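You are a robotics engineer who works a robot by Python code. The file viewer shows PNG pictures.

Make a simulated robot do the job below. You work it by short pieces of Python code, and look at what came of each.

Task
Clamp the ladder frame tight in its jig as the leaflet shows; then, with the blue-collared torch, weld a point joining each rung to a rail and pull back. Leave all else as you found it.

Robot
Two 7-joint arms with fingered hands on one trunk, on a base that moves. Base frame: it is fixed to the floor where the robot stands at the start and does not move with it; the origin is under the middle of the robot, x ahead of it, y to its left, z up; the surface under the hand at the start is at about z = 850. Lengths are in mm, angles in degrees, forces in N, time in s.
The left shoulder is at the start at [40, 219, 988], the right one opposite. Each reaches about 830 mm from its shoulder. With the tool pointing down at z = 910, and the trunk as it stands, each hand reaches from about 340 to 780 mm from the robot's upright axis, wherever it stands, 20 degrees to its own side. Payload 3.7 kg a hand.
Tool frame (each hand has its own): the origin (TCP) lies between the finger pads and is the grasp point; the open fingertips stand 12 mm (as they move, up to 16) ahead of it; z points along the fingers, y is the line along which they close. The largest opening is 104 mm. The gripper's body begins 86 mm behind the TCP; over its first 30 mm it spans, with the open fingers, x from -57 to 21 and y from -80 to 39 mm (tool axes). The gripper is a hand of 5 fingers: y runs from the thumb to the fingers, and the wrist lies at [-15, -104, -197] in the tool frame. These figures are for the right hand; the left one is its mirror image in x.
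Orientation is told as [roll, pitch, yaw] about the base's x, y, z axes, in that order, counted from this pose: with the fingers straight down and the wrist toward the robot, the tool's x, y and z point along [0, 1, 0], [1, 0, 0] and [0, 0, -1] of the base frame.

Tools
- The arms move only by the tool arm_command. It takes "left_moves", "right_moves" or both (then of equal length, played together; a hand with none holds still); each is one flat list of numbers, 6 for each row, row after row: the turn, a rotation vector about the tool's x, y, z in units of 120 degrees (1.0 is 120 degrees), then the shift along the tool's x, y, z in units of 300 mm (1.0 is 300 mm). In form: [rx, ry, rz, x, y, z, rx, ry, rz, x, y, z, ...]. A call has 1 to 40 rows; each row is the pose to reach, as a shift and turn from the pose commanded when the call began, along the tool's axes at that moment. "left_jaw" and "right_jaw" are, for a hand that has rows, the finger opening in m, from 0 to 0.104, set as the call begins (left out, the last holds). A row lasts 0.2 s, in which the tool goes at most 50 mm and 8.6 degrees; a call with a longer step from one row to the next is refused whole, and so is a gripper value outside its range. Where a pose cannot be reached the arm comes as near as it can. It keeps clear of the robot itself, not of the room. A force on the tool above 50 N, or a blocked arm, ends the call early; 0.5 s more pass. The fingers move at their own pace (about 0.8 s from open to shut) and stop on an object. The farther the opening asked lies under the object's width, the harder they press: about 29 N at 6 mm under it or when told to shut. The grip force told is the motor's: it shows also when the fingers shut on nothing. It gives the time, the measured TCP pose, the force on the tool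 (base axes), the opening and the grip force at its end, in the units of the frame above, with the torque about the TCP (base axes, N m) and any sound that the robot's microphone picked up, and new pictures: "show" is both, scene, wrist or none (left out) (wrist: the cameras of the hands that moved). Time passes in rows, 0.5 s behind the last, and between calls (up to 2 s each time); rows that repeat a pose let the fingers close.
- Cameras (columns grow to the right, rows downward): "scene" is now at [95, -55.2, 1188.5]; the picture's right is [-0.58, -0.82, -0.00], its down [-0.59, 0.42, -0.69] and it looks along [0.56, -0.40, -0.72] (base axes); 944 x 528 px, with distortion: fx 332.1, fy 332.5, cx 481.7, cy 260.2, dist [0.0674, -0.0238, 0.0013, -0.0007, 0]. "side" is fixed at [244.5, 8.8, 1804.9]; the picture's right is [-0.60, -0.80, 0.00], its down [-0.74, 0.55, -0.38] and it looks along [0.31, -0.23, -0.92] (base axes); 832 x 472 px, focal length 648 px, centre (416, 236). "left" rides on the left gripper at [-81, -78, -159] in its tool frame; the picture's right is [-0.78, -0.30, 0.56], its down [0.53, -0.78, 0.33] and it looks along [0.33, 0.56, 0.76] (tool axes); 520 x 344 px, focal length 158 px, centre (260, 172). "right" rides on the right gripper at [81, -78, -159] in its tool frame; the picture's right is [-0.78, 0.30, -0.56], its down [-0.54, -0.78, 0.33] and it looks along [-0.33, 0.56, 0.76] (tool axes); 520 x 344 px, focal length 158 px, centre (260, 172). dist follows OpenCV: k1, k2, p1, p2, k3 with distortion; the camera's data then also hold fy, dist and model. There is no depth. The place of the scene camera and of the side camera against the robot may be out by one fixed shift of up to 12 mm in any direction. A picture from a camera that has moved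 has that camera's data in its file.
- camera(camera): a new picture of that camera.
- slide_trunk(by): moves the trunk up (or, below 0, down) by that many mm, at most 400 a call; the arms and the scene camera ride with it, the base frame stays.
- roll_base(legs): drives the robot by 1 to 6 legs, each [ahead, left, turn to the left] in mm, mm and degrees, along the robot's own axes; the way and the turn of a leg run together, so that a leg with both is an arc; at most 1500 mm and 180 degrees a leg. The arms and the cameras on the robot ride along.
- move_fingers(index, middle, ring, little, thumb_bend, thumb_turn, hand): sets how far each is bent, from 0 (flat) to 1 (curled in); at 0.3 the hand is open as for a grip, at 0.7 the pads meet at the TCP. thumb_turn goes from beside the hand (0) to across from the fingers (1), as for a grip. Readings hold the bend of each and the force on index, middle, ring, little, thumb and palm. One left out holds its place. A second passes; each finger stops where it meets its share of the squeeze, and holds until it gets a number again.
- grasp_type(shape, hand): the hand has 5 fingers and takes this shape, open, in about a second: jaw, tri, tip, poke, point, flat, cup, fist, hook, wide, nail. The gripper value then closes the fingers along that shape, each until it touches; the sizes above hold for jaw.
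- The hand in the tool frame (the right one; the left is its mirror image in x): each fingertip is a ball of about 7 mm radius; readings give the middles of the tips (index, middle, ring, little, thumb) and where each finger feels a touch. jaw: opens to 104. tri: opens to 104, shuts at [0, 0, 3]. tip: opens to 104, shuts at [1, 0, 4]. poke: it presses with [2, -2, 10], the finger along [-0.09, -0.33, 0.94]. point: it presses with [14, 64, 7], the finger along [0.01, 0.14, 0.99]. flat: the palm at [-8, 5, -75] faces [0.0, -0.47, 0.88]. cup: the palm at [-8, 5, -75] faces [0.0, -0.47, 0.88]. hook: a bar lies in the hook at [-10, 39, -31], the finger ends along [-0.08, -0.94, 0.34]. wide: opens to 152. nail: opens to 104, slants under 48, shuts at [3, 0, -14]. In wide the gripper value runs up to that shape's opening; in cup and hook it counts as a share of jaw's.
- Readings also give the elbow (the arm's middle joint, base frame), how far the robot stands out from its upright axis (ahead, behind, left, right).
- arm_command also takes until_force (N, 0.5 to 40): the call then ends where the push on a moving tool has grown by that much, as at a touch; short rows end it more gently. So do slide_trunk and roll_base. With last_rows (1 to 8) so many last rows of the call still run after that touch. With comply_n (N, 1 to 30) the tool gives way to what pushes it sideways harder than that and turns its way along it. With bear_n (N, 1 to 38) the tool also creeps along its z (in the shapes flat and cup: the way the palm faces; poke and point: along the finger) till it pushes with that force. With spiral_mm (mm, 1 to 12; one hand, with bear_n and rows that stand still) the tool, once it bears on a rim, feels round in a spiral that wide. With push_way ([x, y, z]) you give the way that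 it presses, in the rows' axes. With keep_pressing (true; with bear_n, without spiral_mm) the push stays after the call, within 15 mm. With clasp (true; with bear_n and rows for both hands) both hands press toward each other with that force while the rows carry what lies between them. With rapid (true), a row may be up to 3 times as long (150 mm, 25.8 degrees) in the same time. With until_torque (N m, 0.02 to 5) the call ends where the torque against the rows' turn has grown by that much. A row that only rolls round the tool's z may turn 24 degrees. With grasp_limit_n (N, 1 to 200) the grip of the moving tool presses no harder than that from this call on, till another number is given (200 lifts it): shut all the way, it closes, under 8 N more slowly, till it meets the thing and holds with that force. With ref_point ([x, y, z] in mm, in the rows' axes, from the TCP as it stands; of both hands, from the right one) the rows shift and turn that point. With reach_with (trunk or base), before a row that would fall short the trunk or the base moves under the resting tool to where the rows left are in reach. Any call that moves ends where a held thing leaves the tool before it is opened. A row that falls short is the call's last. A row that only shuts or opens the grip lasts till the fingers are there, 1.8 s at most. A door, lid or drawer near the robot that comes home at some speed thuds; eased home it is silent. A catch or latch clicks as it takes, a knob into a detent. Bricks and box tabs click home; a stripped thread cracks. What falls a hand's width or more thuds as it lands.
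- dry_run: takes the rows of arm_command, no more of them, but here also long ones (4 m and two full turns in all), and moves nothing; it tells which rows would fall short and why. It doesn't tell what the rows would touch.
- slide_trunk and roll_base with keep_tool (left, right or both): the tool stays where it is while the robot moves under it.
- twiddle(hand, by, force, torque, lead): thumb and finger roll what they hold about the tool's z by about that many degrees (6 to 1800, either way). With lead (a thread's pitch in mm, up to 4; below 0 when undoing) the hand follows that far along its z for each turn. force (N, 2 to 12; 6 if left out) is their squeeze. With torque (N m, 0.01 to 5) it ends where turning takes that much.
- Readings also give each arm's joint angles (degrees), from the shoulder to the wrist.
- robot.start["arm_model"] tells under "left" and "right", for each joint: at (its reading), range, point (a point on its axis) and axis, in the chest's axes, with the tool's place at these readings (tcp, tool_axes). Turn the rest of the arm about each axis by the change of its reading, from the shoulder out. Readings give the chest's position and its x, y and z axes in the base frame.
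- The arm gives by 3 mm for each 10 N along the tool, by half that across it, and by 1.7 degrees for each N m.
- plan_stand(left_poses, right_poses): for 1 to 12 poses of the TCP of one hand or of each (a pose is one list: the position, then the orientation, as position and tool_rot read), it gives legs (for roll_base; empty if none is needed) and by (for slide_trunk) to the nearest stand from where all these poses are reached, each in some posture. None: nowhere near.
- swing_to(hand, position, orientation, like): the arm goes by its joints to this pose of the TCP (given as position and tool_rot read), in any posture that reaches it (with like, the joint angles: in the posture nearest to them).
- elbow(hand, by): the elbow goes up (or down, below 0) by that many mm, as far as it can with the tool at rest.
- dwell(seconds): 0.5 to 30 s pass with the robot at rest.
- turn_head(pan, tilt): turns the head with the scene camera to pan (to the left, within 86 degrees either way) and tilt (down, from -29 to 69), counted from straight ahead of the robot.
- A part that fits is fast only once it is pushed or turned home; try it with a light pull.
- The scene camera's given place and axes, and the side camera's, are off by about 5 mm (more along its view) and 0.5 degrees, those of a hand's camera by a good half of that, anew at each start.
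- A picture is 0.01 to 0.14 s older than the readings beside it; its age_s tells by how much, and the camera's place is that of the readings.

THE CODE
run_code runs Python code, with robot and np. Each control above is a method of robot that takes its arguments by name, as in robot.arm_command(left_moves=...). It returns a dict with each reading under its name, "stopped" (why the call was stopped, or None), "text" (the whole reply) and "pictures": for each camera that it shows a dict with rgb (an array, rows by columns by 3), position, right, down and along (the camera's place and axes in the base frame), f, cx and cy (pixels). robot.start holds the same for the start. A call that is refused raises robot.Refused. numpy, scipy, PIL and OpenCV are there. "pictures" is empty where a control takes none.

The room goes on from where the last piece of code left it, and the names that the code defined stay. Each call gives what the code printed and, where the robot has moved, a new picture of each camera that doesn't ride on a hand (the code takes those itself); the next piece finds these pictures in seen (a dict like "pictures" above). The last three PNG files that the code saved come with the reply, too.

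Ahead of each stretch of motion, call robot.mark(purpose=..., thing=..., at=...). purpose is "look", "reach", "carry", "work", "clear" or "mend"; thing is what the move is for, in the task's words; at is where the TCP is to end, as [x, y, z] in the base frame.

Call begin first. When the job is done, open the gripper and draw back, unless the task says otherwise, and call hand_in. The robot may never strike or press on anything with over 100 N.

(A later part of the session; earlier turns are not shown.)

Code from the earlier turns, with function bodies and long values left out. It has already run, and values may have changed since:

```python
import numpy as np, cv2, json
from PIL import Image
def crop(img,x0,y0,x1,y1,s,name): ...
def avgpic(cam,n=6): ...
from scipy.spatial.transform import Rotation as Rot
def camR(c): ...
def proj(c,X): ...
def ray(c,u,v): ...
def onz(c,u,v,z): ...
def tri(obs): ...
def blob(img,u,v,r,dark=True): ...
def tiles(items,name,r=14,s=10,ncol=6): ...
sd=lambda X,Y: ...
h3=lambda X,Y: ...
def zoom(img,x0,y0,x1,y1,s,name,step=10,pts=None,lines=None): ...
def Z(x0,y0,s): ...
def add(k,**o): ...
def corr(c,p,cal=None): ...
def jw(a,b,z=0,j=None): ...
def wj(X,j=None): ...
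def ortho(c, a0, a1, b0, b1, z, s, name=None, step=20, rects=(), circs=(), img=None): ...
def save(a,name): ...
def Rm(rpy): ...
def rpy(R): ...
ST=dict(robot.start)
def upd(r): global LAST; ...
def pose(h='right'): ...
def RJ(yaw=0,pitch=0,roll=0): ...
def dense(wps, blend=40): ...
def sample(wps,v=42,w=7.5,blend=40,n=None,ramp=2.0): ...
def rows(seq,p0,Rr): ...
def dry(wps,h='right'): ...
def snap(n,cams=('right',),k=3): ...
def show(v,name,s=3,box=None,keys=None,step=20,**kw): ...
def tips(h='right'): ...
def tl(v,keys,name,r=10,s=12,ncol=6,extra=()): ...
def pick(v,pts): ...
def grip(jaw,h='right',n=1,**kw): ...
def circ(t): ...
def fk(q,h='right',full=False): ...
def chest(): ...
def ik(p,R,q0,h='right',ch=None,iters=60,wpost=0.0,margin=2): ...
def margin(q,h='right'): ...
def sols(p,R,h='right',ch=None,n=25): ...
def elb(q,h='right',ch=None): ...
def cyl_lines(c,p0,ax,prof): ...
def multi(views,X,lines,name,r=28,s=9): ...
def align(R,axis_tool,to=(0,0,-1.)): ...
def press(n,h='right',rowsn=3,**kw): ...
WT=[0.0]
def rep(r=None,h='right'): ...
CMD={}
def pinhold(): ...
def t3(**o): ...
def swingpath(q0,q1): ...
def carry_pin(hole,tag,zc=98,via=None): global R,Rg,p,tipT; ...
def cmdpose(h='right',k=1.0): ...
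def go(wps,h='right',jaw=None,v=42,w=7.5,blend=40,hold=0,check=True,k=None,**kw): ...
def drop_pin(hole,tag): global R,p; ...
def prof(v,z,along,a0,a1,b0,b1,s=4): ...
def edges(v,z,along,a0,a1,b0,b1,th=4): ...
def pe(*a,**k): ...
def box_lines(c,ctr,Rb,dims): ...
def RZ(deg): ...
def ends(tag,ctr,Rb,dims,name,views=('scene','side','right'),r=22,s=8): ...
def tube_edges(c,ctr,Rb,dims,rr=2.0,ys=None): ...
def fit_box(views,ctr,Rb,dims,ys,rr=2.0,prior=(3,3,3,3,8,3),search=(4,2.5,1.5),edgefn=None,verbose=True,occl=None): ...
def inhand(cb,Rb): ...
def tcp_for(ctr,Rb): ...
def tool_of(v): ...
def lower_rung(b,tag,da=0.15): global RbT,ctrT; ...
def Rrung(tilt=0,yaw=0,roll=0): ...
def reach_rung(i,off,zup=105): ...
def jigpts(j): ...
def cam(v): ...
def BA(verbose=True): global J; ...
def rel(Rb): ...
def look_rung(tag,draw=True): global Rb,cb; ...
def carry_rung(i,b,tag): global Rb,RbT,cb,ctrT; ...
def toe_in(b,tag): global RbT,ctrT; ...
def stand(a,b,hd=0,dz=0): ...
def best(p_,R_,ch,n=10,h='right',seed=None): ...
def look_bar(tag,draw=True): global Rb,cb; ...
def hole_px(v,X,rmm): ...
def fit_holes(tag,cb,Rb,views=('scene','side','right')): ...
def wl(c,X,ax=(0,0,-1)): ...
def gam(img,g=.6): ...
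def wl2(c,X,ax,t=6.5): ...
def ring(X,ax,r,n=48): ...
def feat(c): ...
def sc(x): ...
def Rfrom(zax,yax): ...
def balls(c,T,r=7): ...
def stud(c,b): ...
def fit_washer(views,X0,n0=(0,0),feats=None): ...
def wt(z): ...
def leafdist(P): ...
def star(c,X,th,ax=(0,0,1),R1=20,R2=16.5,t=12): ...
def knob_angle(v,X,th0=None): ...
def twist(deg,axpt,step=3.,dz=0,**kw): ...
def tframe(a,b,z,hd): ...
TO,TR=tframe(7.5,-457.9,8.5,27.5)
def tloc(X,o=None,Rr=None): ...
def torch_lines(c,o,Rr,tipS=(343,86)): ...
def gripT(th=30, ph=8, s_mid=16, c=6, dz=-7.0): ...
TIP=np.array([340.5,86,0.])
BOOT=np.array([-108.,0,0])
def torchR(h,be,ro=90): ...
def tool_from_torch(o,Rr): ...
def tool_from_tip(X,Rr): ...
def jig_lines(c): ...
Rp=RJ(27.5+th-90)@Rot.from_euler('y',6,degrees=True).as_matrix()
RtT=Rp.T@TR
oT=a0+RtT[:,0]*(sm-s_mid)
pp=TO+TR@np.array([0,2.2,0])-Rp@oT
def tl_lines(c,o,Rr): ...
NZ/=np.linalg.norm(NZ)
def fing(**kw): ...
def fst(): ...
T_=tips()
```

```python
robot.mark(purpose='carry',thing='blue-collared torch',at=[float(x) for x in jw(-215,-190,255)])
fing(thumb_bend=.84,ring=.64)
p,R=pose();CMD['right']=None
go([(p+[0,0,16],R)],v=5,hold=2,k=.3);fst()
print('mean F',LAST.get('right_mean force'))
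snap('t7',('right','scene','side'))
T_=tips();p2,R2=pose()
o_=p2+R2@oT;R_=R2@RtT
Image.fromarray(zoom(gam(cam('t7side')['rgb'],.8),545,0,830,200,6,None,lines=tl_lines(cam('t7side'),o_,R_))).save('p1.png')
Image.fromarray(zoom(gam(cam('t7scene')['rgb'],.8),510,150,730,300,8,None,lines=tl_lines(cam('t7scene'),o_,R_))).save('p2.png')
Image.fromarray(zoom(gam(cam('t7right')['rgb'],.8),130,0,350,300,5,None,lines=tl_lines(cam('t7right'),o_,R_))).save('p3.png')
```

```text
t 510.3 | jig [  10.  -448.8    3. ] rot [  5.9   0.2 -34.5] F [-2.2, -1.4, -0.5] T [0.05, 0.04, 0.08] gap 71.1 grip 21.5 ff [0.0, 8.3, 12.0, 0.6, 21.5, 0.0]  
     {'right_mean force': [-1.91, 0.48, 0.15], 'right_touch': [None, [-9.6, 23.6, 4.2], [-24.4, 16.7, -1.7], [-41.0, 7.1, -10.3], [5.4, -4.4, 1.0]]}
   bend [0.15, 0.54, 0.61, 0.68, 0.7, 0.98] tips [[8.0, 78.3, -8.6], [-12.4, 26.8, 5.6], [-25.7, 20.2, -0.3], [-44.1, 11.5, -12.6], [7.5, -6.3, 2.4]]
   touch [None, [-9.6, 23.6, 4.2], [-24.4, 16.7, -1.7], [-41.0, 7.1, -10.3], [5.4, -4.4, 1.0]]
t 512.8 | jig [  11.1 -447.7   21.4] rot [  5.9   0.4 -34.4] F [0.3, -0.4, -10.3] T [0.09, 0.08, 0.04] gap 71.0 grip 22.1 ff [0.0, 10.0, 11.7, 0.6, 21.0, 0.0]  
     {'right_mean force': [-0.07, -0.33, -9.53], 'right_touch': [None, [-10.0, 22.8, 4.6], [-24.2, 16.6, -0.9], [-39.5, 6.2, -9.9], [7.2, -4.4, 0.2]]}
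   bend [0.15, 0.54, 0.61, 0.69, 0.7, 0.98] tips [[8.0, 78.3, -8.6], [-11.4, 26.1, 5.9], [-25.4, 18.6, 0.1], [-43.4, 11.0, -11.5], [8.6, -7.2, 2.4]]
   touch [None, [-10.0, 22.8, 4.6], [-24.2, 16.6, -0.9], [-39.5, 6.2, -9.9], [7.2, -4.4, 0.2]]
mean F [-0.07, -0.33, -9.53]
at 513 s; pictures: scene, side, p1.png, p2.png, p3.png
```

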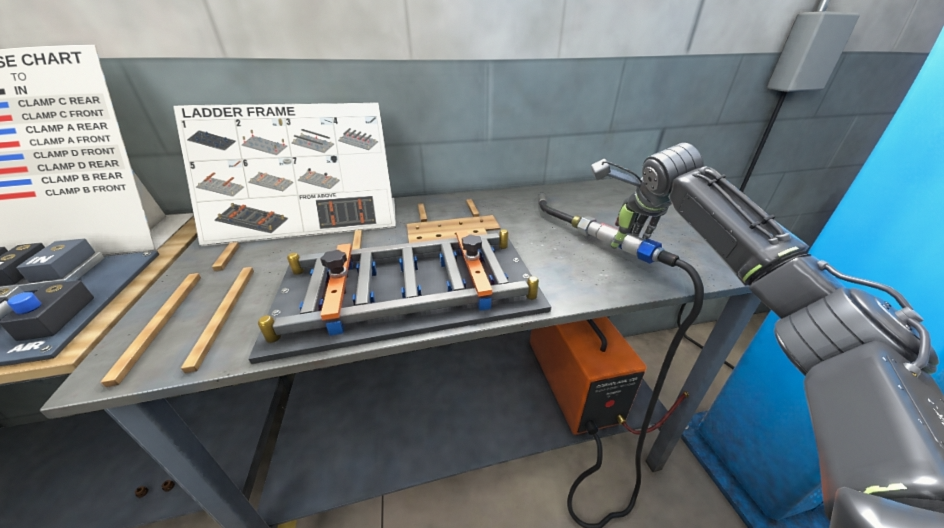

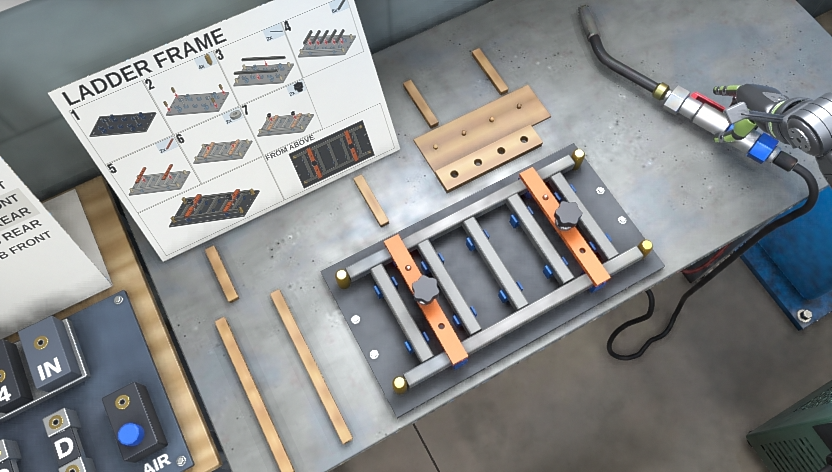

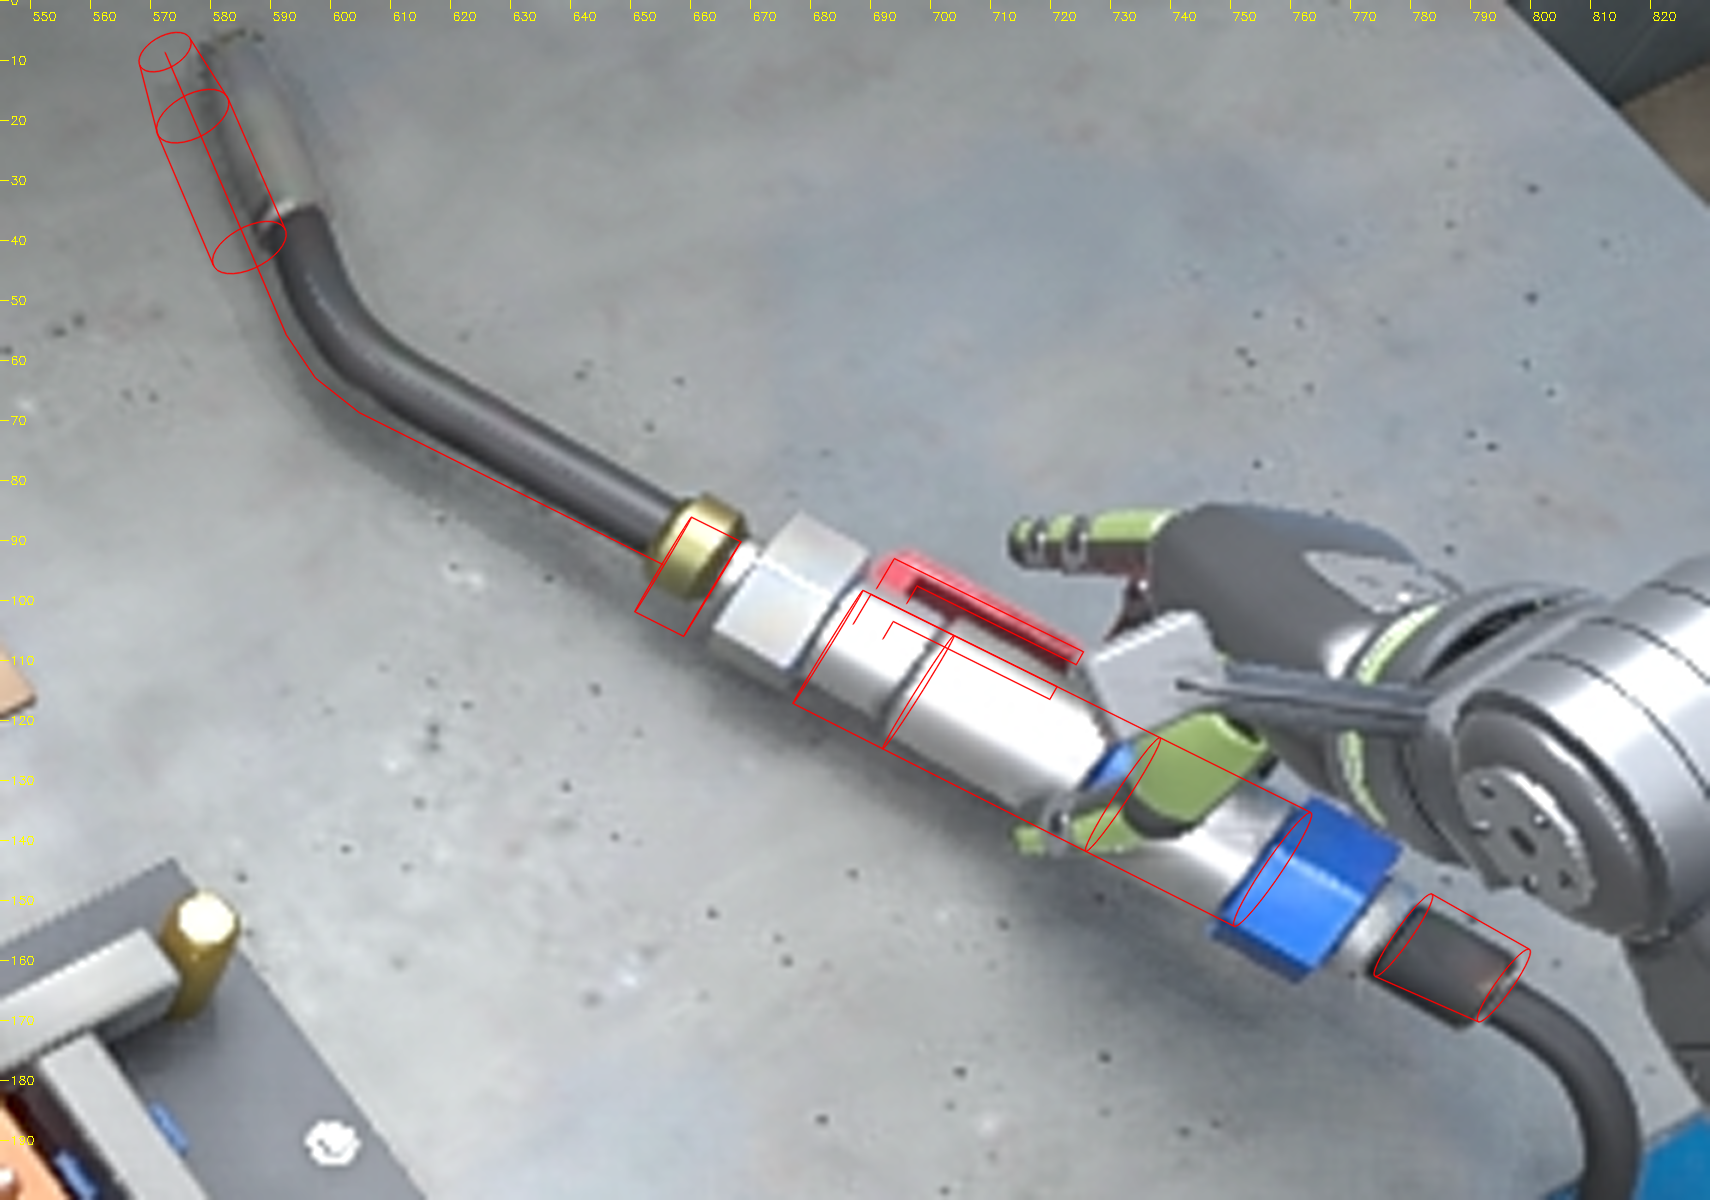

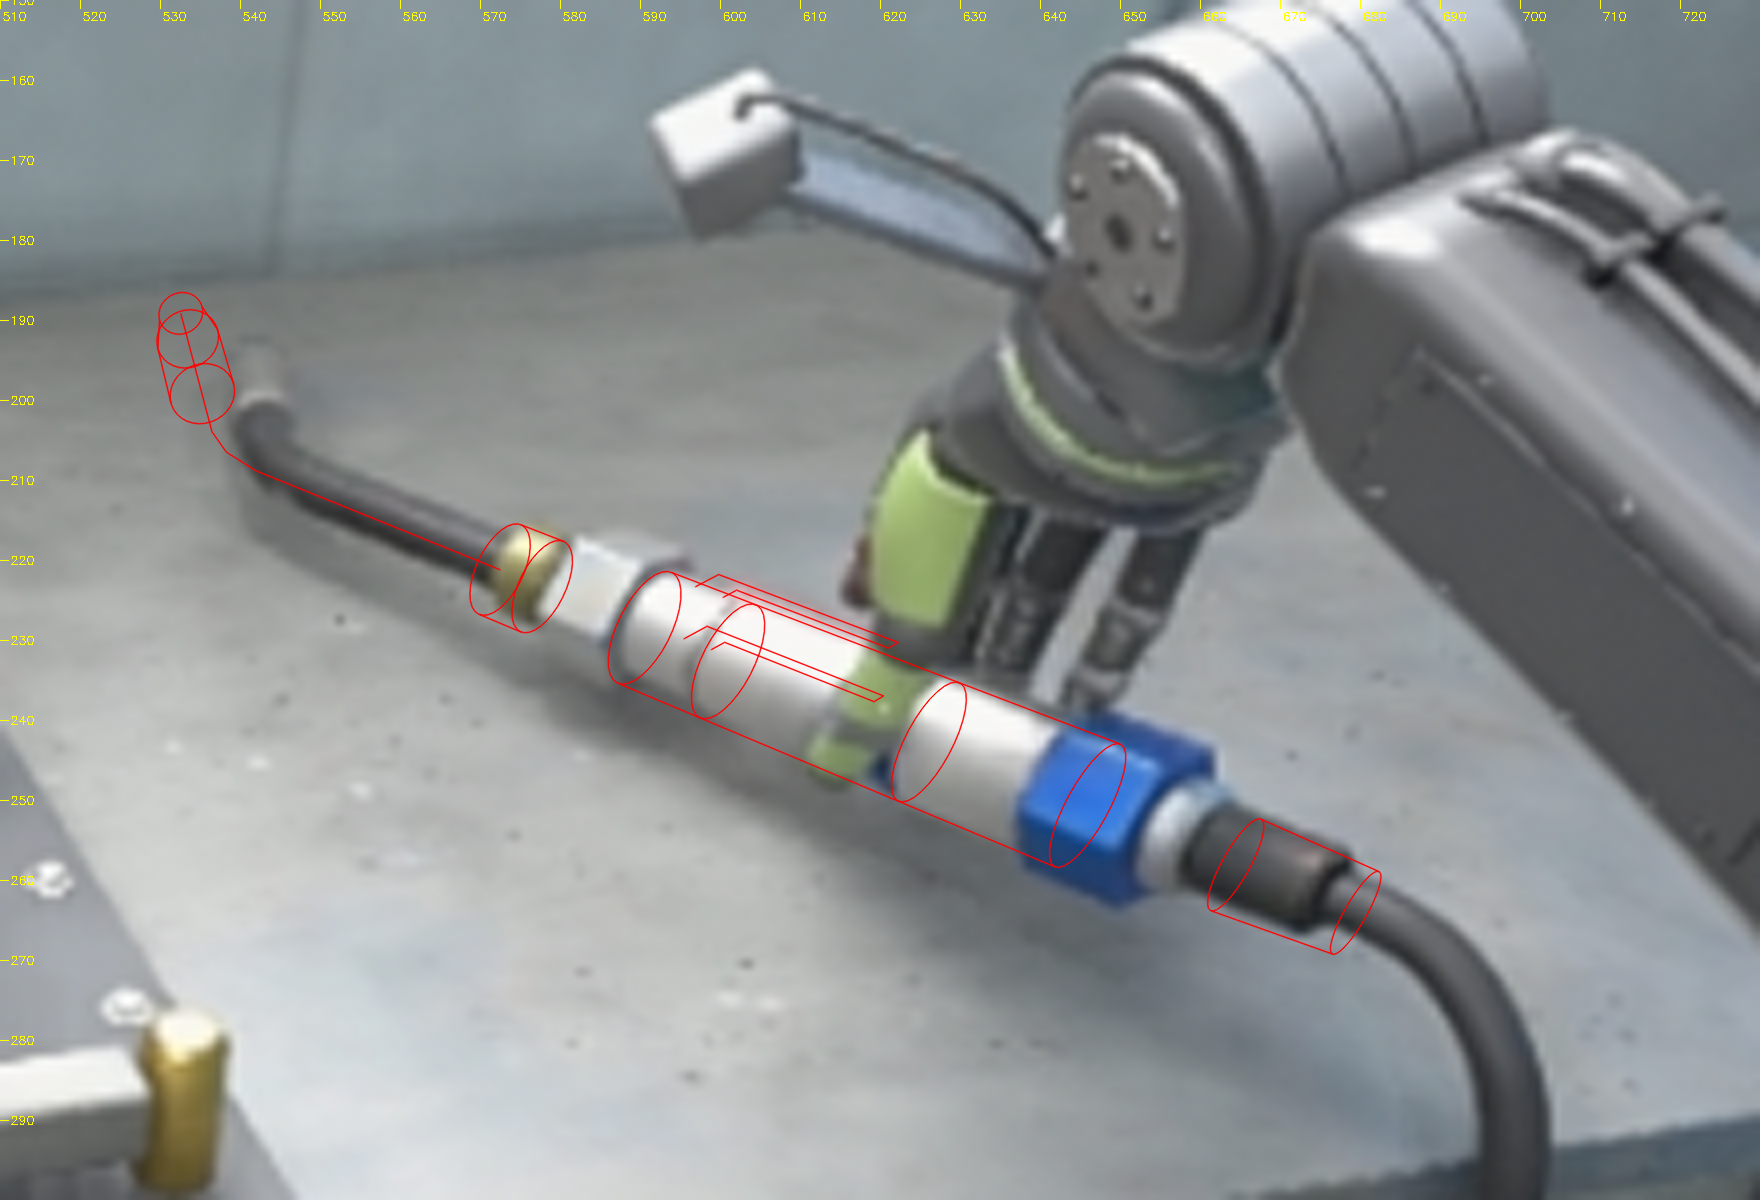

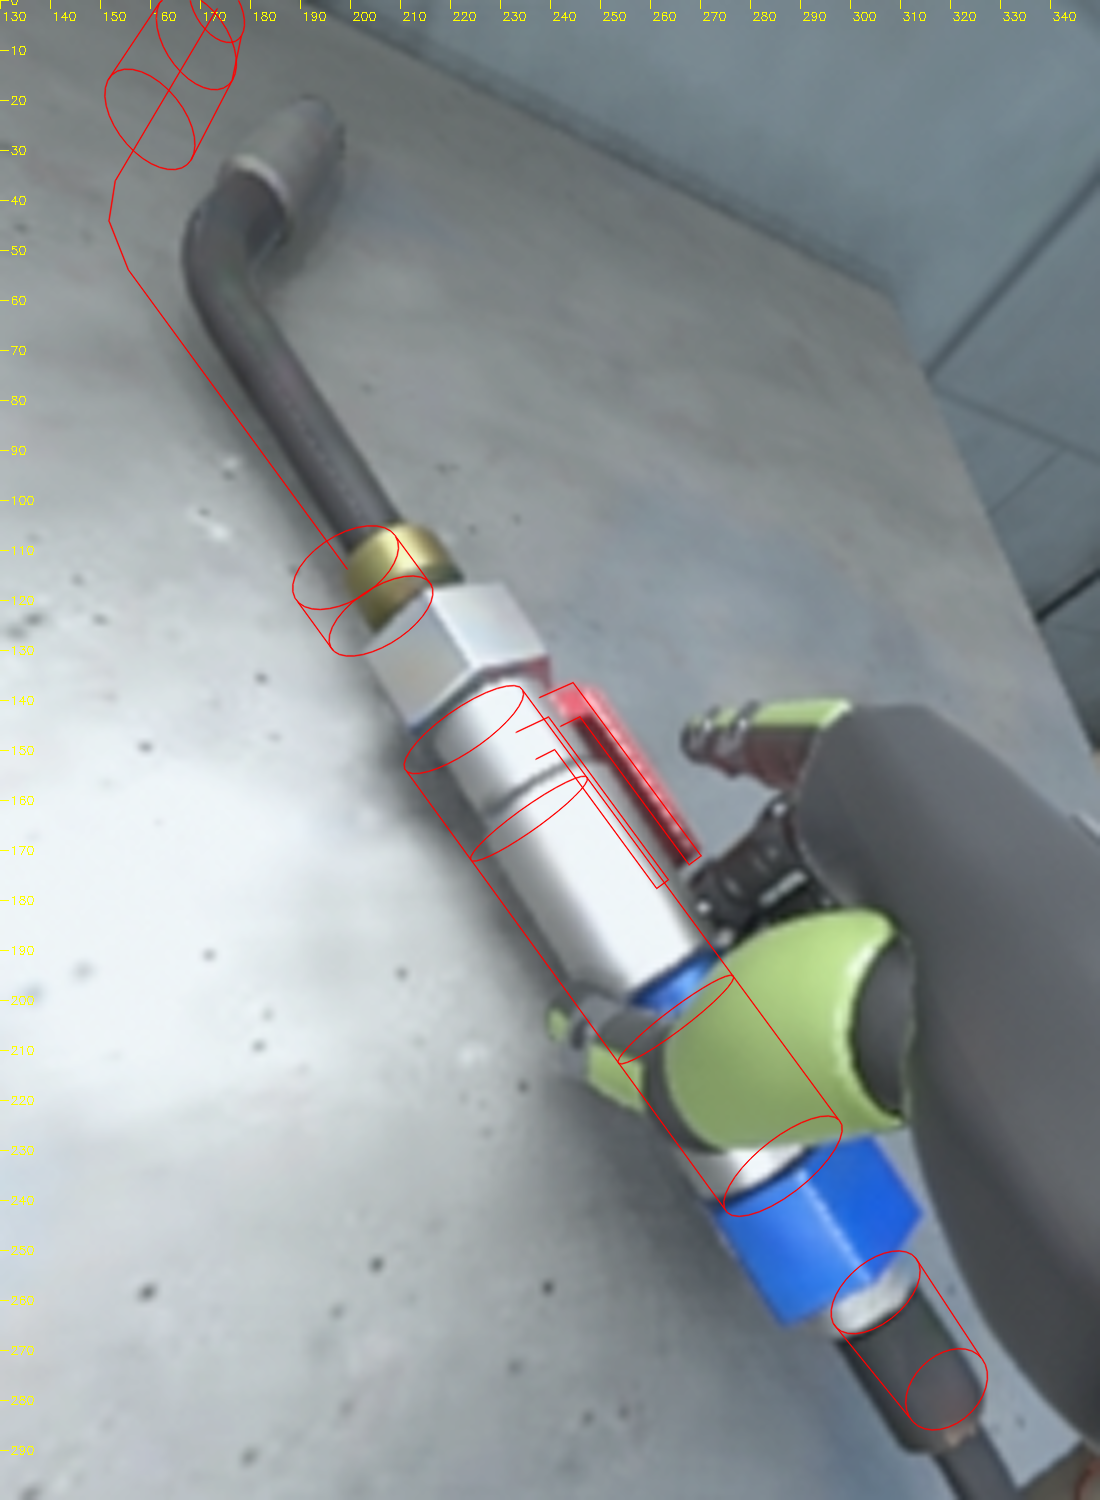

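```python
X,e=t3(t7side=(582.5,7),t7scene=(542,195),t7right=(193,26));print('tip',wj(X),e)
X2,e=t3(t7side=(593.5,37),t7scene=(543,202.5),t7right=(180.5,39.5));print('nozzle back',wj(X2),e)
X3,e=t3(t7side=(660.8,91),t7scene=(575.8,221.5),t7right=(211,114));print('brass',wj(X3),e)
X4,e=t3(t7side=(792,164.5),t7scene=(674.5,261),t7right=(317.5,281));print('boot',wj(X4),e)
def fitpose(loc,W):
    loc=np.array(loc,float);W=np.array(W);Rr=Rot.align_vectors(W-W.mean(0),loc-loc.mean(0))[0].as_matrix();o=W.mean(0)-Rr@loc.mean(0);return o,Rr,np.linalg.norm(loc@Rr.T+o-W,axis=1).round(1)
o_,R_,e=fitpose([TIP,(285.4,34.8,0),(129.5,0,0),(-108,0,0)],[X,X2,X3,X4]);print(wj(o_),e,Rot.from_matrix(TR.T@R_).as_rotvec(degrees=True))
p2,R2=pose();print([ (R_.T@(t-o_)).round(1) for t in tips()])
print(LAST['text'][-700:])
```

```text
tip [ 356.9  -412.19   -2.06] [array([-0.1,  0.7]), array([-0.4,  0.1]), array([ 0.9, -0.4])]
nozzle back [ 285.94 -385.38    7.19] [array([0.2, 0.1]), array([-0.4, -0.1]), array([0.4, 0.3])]
brass [ 130.69 -408.7    21.92] [array([-0.7, -0.6]), array([ 1. , -0.4]), array([-1.4,  0.9])]
boot [ -88.41 -496.78   34.29] [array([-0.1, -0.2]), array([ 0.2, -0. ]), array([-0.3,  0.2])]
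[  10.21 -457.19   28.56] [0.5 1.9 1.2 1.7] [ 7.96 -2.82  6.16]
[array([ 53.9,  51.3, -11.8]), array([10.8, 20.8, 11.1]), array([-5.6, 22.3,  7.4]), array([-26.2,  25.5,  -1.7]), array([  8. , -18.1,  10.7])]
s: [0.0, 10.0, 11.7, 0.6, 21.0, 0.0]
right_fingertips: [[8.0, 78.3, -8.6], [-11.4, 26.1, 5.9], [-25.4, 18.6, 0.1], [-43.4, 11.0, -11.5], [8.6, -7.2, 2.4]]
right_touch: [-, [-10.0, 22.8, 4.6], [-24.2, 16.6, -0.9], [-39.5, 6.2, -9.9], [7.2, -4.4, 0.2]]
right_joint angles: [70.6, 59.4, -46.5, 65.2, 49.1, -77.7, 41.8]
right_elbow: [11.3, -663.1, 991.9]
right joints allow a turn about the tool's z of: [60.0, -70.0]
trunk travel left (down, up): [-273.0, 199.0]
robot x, y, heading: [-197.5, -179.2, -0.2]
stands out: [663.0, 410.0, 587.0, 625.0]
chest position: [-196.0, -179.7, 1034.2]
chest axes: [[1.0, -0.0004, -0.0018], [0.0004, 1.0, 0.0014], [0.0018, -0.0014, 1.0]]
head pan, tilt: [-22.0, 32.9]
at 513 s; pictures: none, as the robot has not moved
```

```python
WT[0]=9.5
p,R=pose();CMD['right']=None
go([(p+[0,0,36],R)],v=7,hold=3,k=.3);fst()
print('mean F',LAST.get('right_mean force'))
snap('t8',('right','scene','side'))
def trio(tag,o,Rr,s=(6,8,5),names=('p1.png','p2.png','p3.png'),pad=25):
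    for v,sc,nm in zip(('side','scene','right'),s,names):
        c=cam(tag+v);q=proj(c,[o+Rr@TIP,o+Rr@BOOT,o+Rr@[250,0,0]]);Hh,W=c['rgb'].shape[:2]
        x0,y0=np.clip(q.min(0)-pad,0,[W-50,Hh-50]).astype(int);x1,y1=np.clip(q.max(0)+pad,50,[W,Hh]).astype(int)
        sc=min(sc,1900//(x1-x0),1500//(y1-y0))
        Image.fromarray(zoom(gam(c['rgb'],.8),x0,y0,x1,y1,sc,None,lines=tl_lines(c,o,Rr))).save(nm)
oT,RtT=R2.T@(o_-p2),R2.T@R_
p2,R2=pose()
trio('t8',p2+R2@oT,R2@RtT)
```

```text
t 515.2 | jig [  10.8 -448.5   56.3] rot [  5.8   0.4 -34.5] F [-1.0, 1.0, -9.9] T [0.09, 0.11, 0.01] gap 71.0 grip 22.1 ff [0.0, 10.5, 11.3, 0.6, 20.8, 0.0]  
     {'right_mean force': [-0.03, -0.1, -10.03], 'right_touch': [None, [-9.8, 23.4, 4.6], [-24.8, 15.7, -0.9], [-38.7, 5.7, -11.3], [7.2, -4.5, 0.0]]}
   bend [0.15, 0.54, 0.61, 0.69, 0.7, 0.98] tips [[8.0, 78.3, -8.6], [-12.5, 25.6, 7.7], [-25.4, 18.6, 0.1], [-43.4, 11.0, -11.5], [8.6, -7.2, 2.4]]
   touch [None, [-9.8, 23.4, 4.6], [-24.8, 15.7, -0.9], [-38.7, 5.7, -11.3], [7.2, -4.5, 0.0]]
mean F [-0.03, -0.1, -10.03]
at 515 s; pictures: scene, side, p1.png, p2.png, p3.png
```

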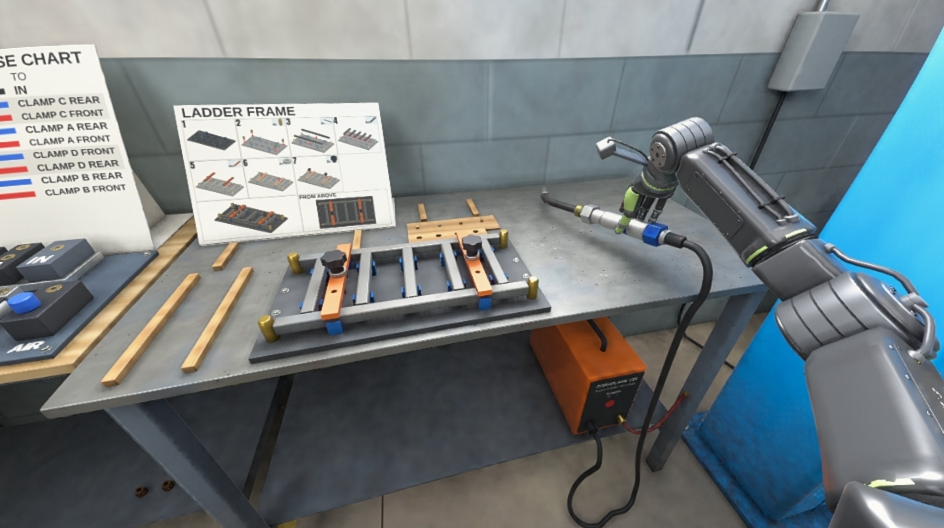

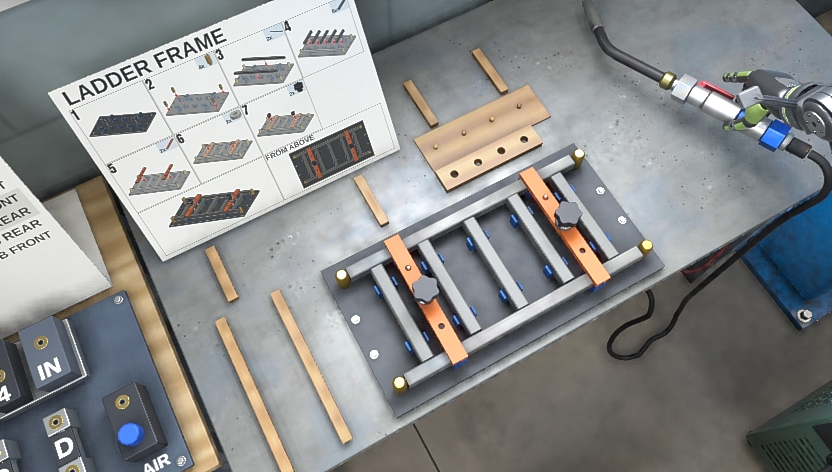

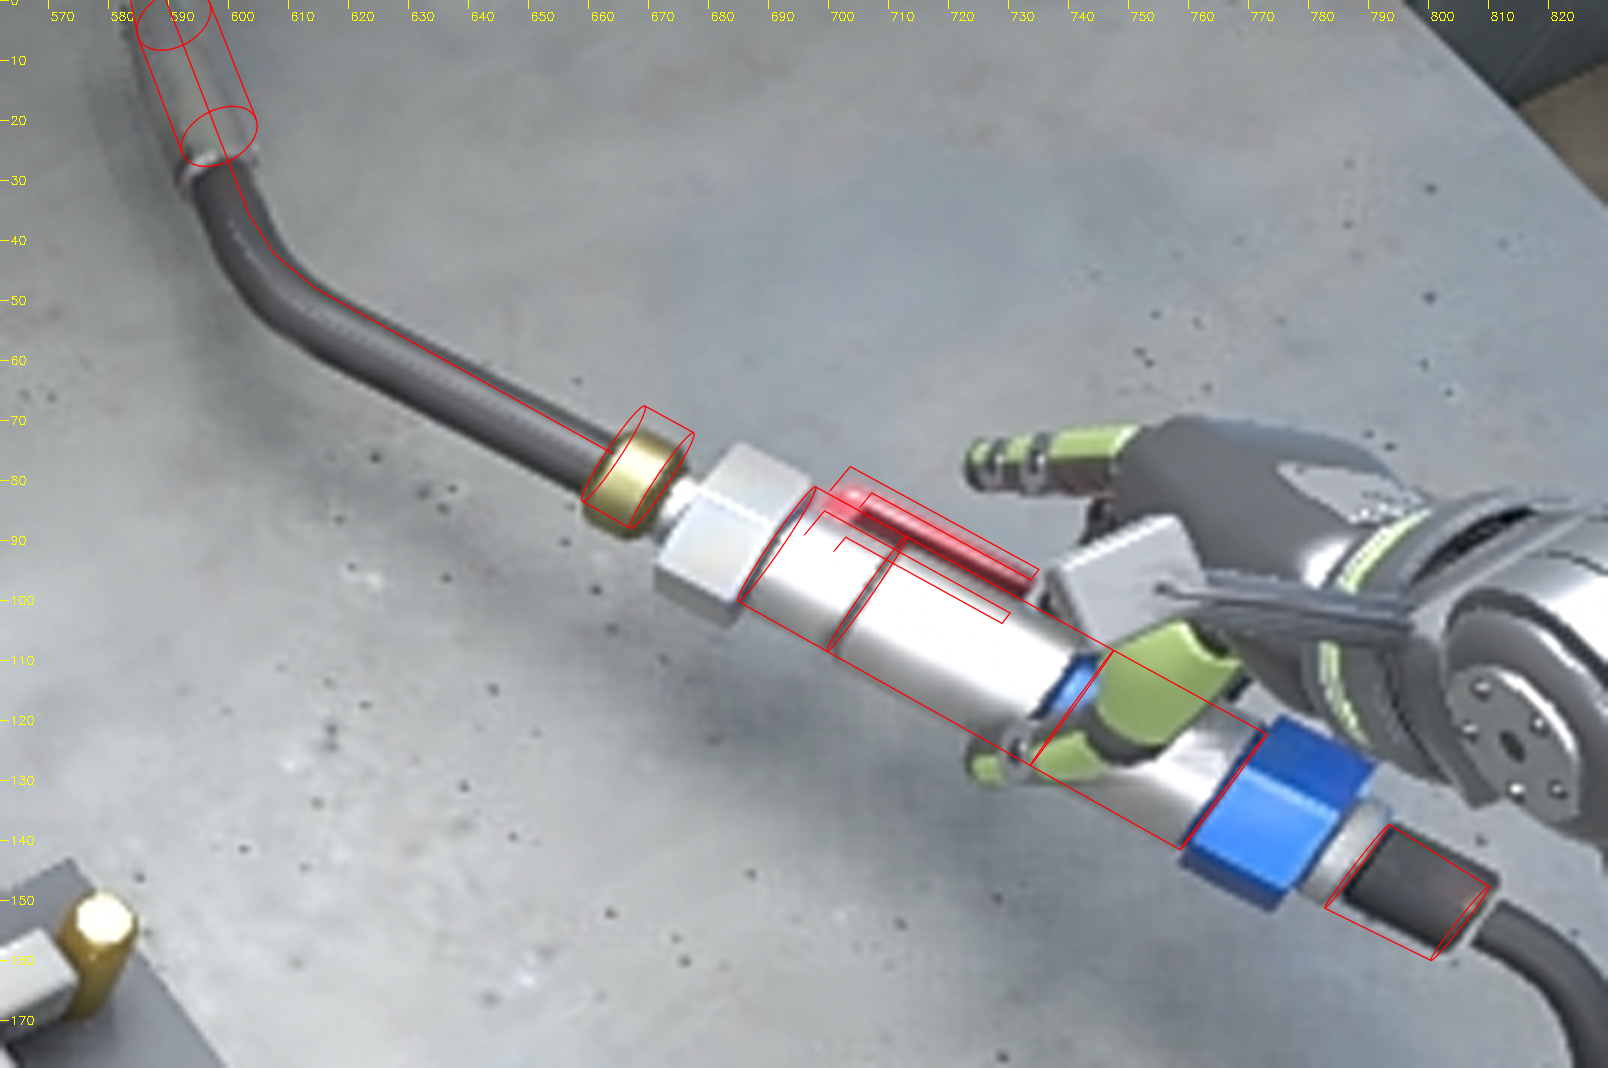

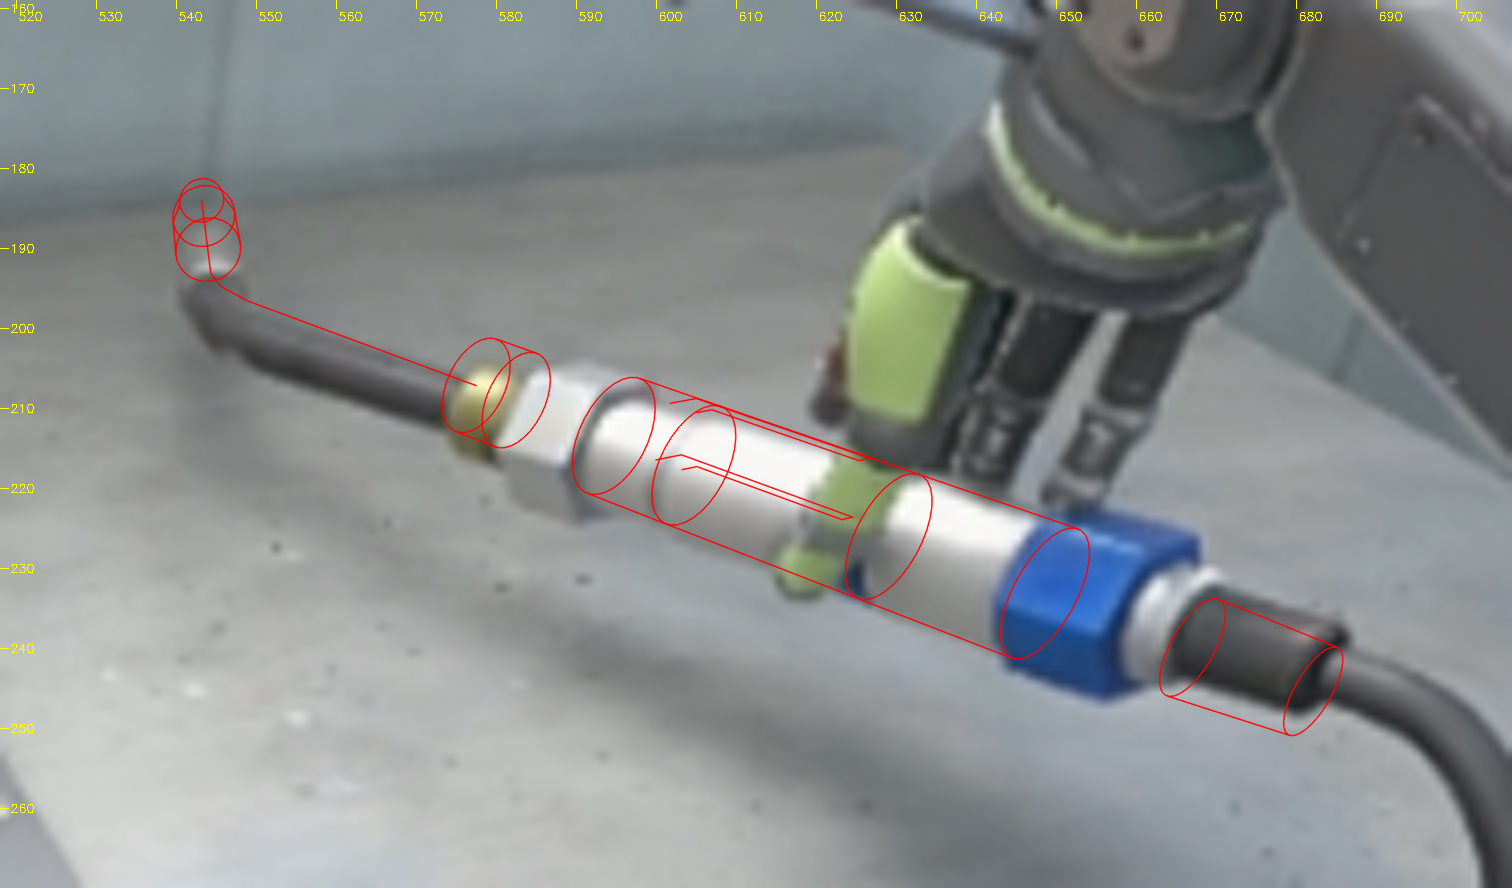

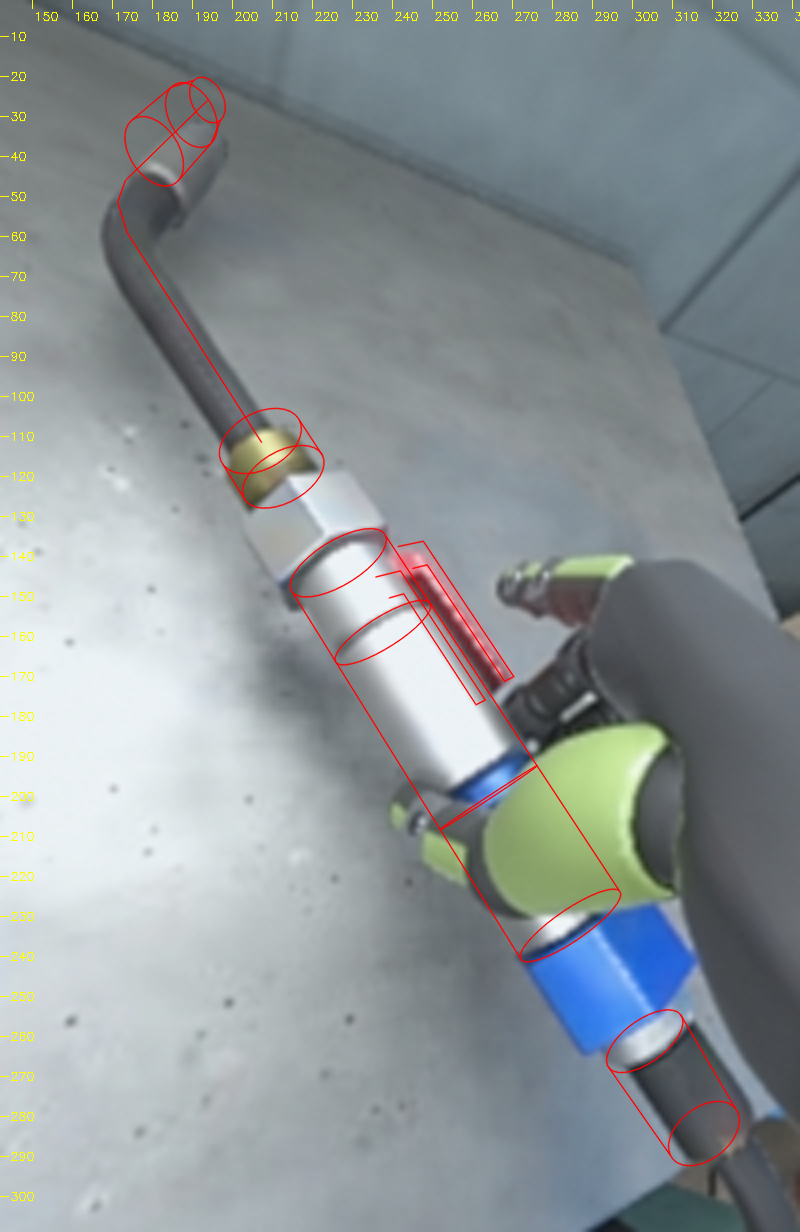

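```python
import inspect
snap('t9',('right','scene','side'))
p,Rt=pose()
o=p+Rt@oT;Rr=Rt@RtT
print(wj(p),wj(o),wj(o+Rr@TIP))
trio('t9',o,Rr)
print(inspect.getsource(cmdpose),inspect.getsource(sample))
```

```text
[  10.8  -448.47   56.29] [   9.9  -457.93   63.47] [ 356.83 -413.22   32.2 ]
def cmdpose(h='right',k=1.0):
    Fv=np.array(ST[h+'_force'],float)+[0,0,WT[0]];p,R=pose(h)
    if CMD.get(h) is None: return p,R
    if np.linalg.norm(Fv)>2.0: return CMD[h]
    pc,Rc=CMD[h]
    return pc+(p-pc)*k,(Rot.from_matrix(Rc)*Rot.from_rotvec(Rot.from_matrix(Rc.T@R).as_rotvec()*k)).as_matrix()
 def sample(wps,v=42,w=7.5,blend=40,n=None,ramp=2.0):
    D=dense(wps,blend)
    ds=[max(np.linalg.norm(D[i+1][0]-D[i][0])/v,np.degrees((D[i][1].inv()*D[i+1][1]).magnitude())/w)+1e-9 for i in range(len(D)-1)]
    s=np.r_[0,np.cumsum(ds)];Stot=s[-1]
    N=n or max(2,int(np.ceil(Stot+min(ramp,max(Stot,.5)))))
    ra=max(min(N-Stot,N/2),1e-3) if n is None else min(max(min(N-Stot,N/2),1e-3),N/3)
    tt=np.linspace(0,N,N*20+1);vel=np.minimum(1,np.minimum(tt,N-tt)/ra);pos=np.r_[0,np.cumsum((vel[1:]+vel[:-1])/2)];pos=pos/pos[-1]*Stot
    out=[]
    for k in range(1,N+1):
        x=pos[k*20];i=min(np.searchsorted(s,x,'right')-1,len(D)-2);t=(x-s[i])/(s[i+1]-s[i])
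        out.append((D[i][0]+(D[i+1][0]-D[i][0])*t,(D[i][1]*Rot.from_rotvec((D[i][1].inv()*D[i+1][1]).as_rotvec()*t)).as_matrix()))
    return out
at 515 s; pictures: p1.png, p2.png, p3.png
```

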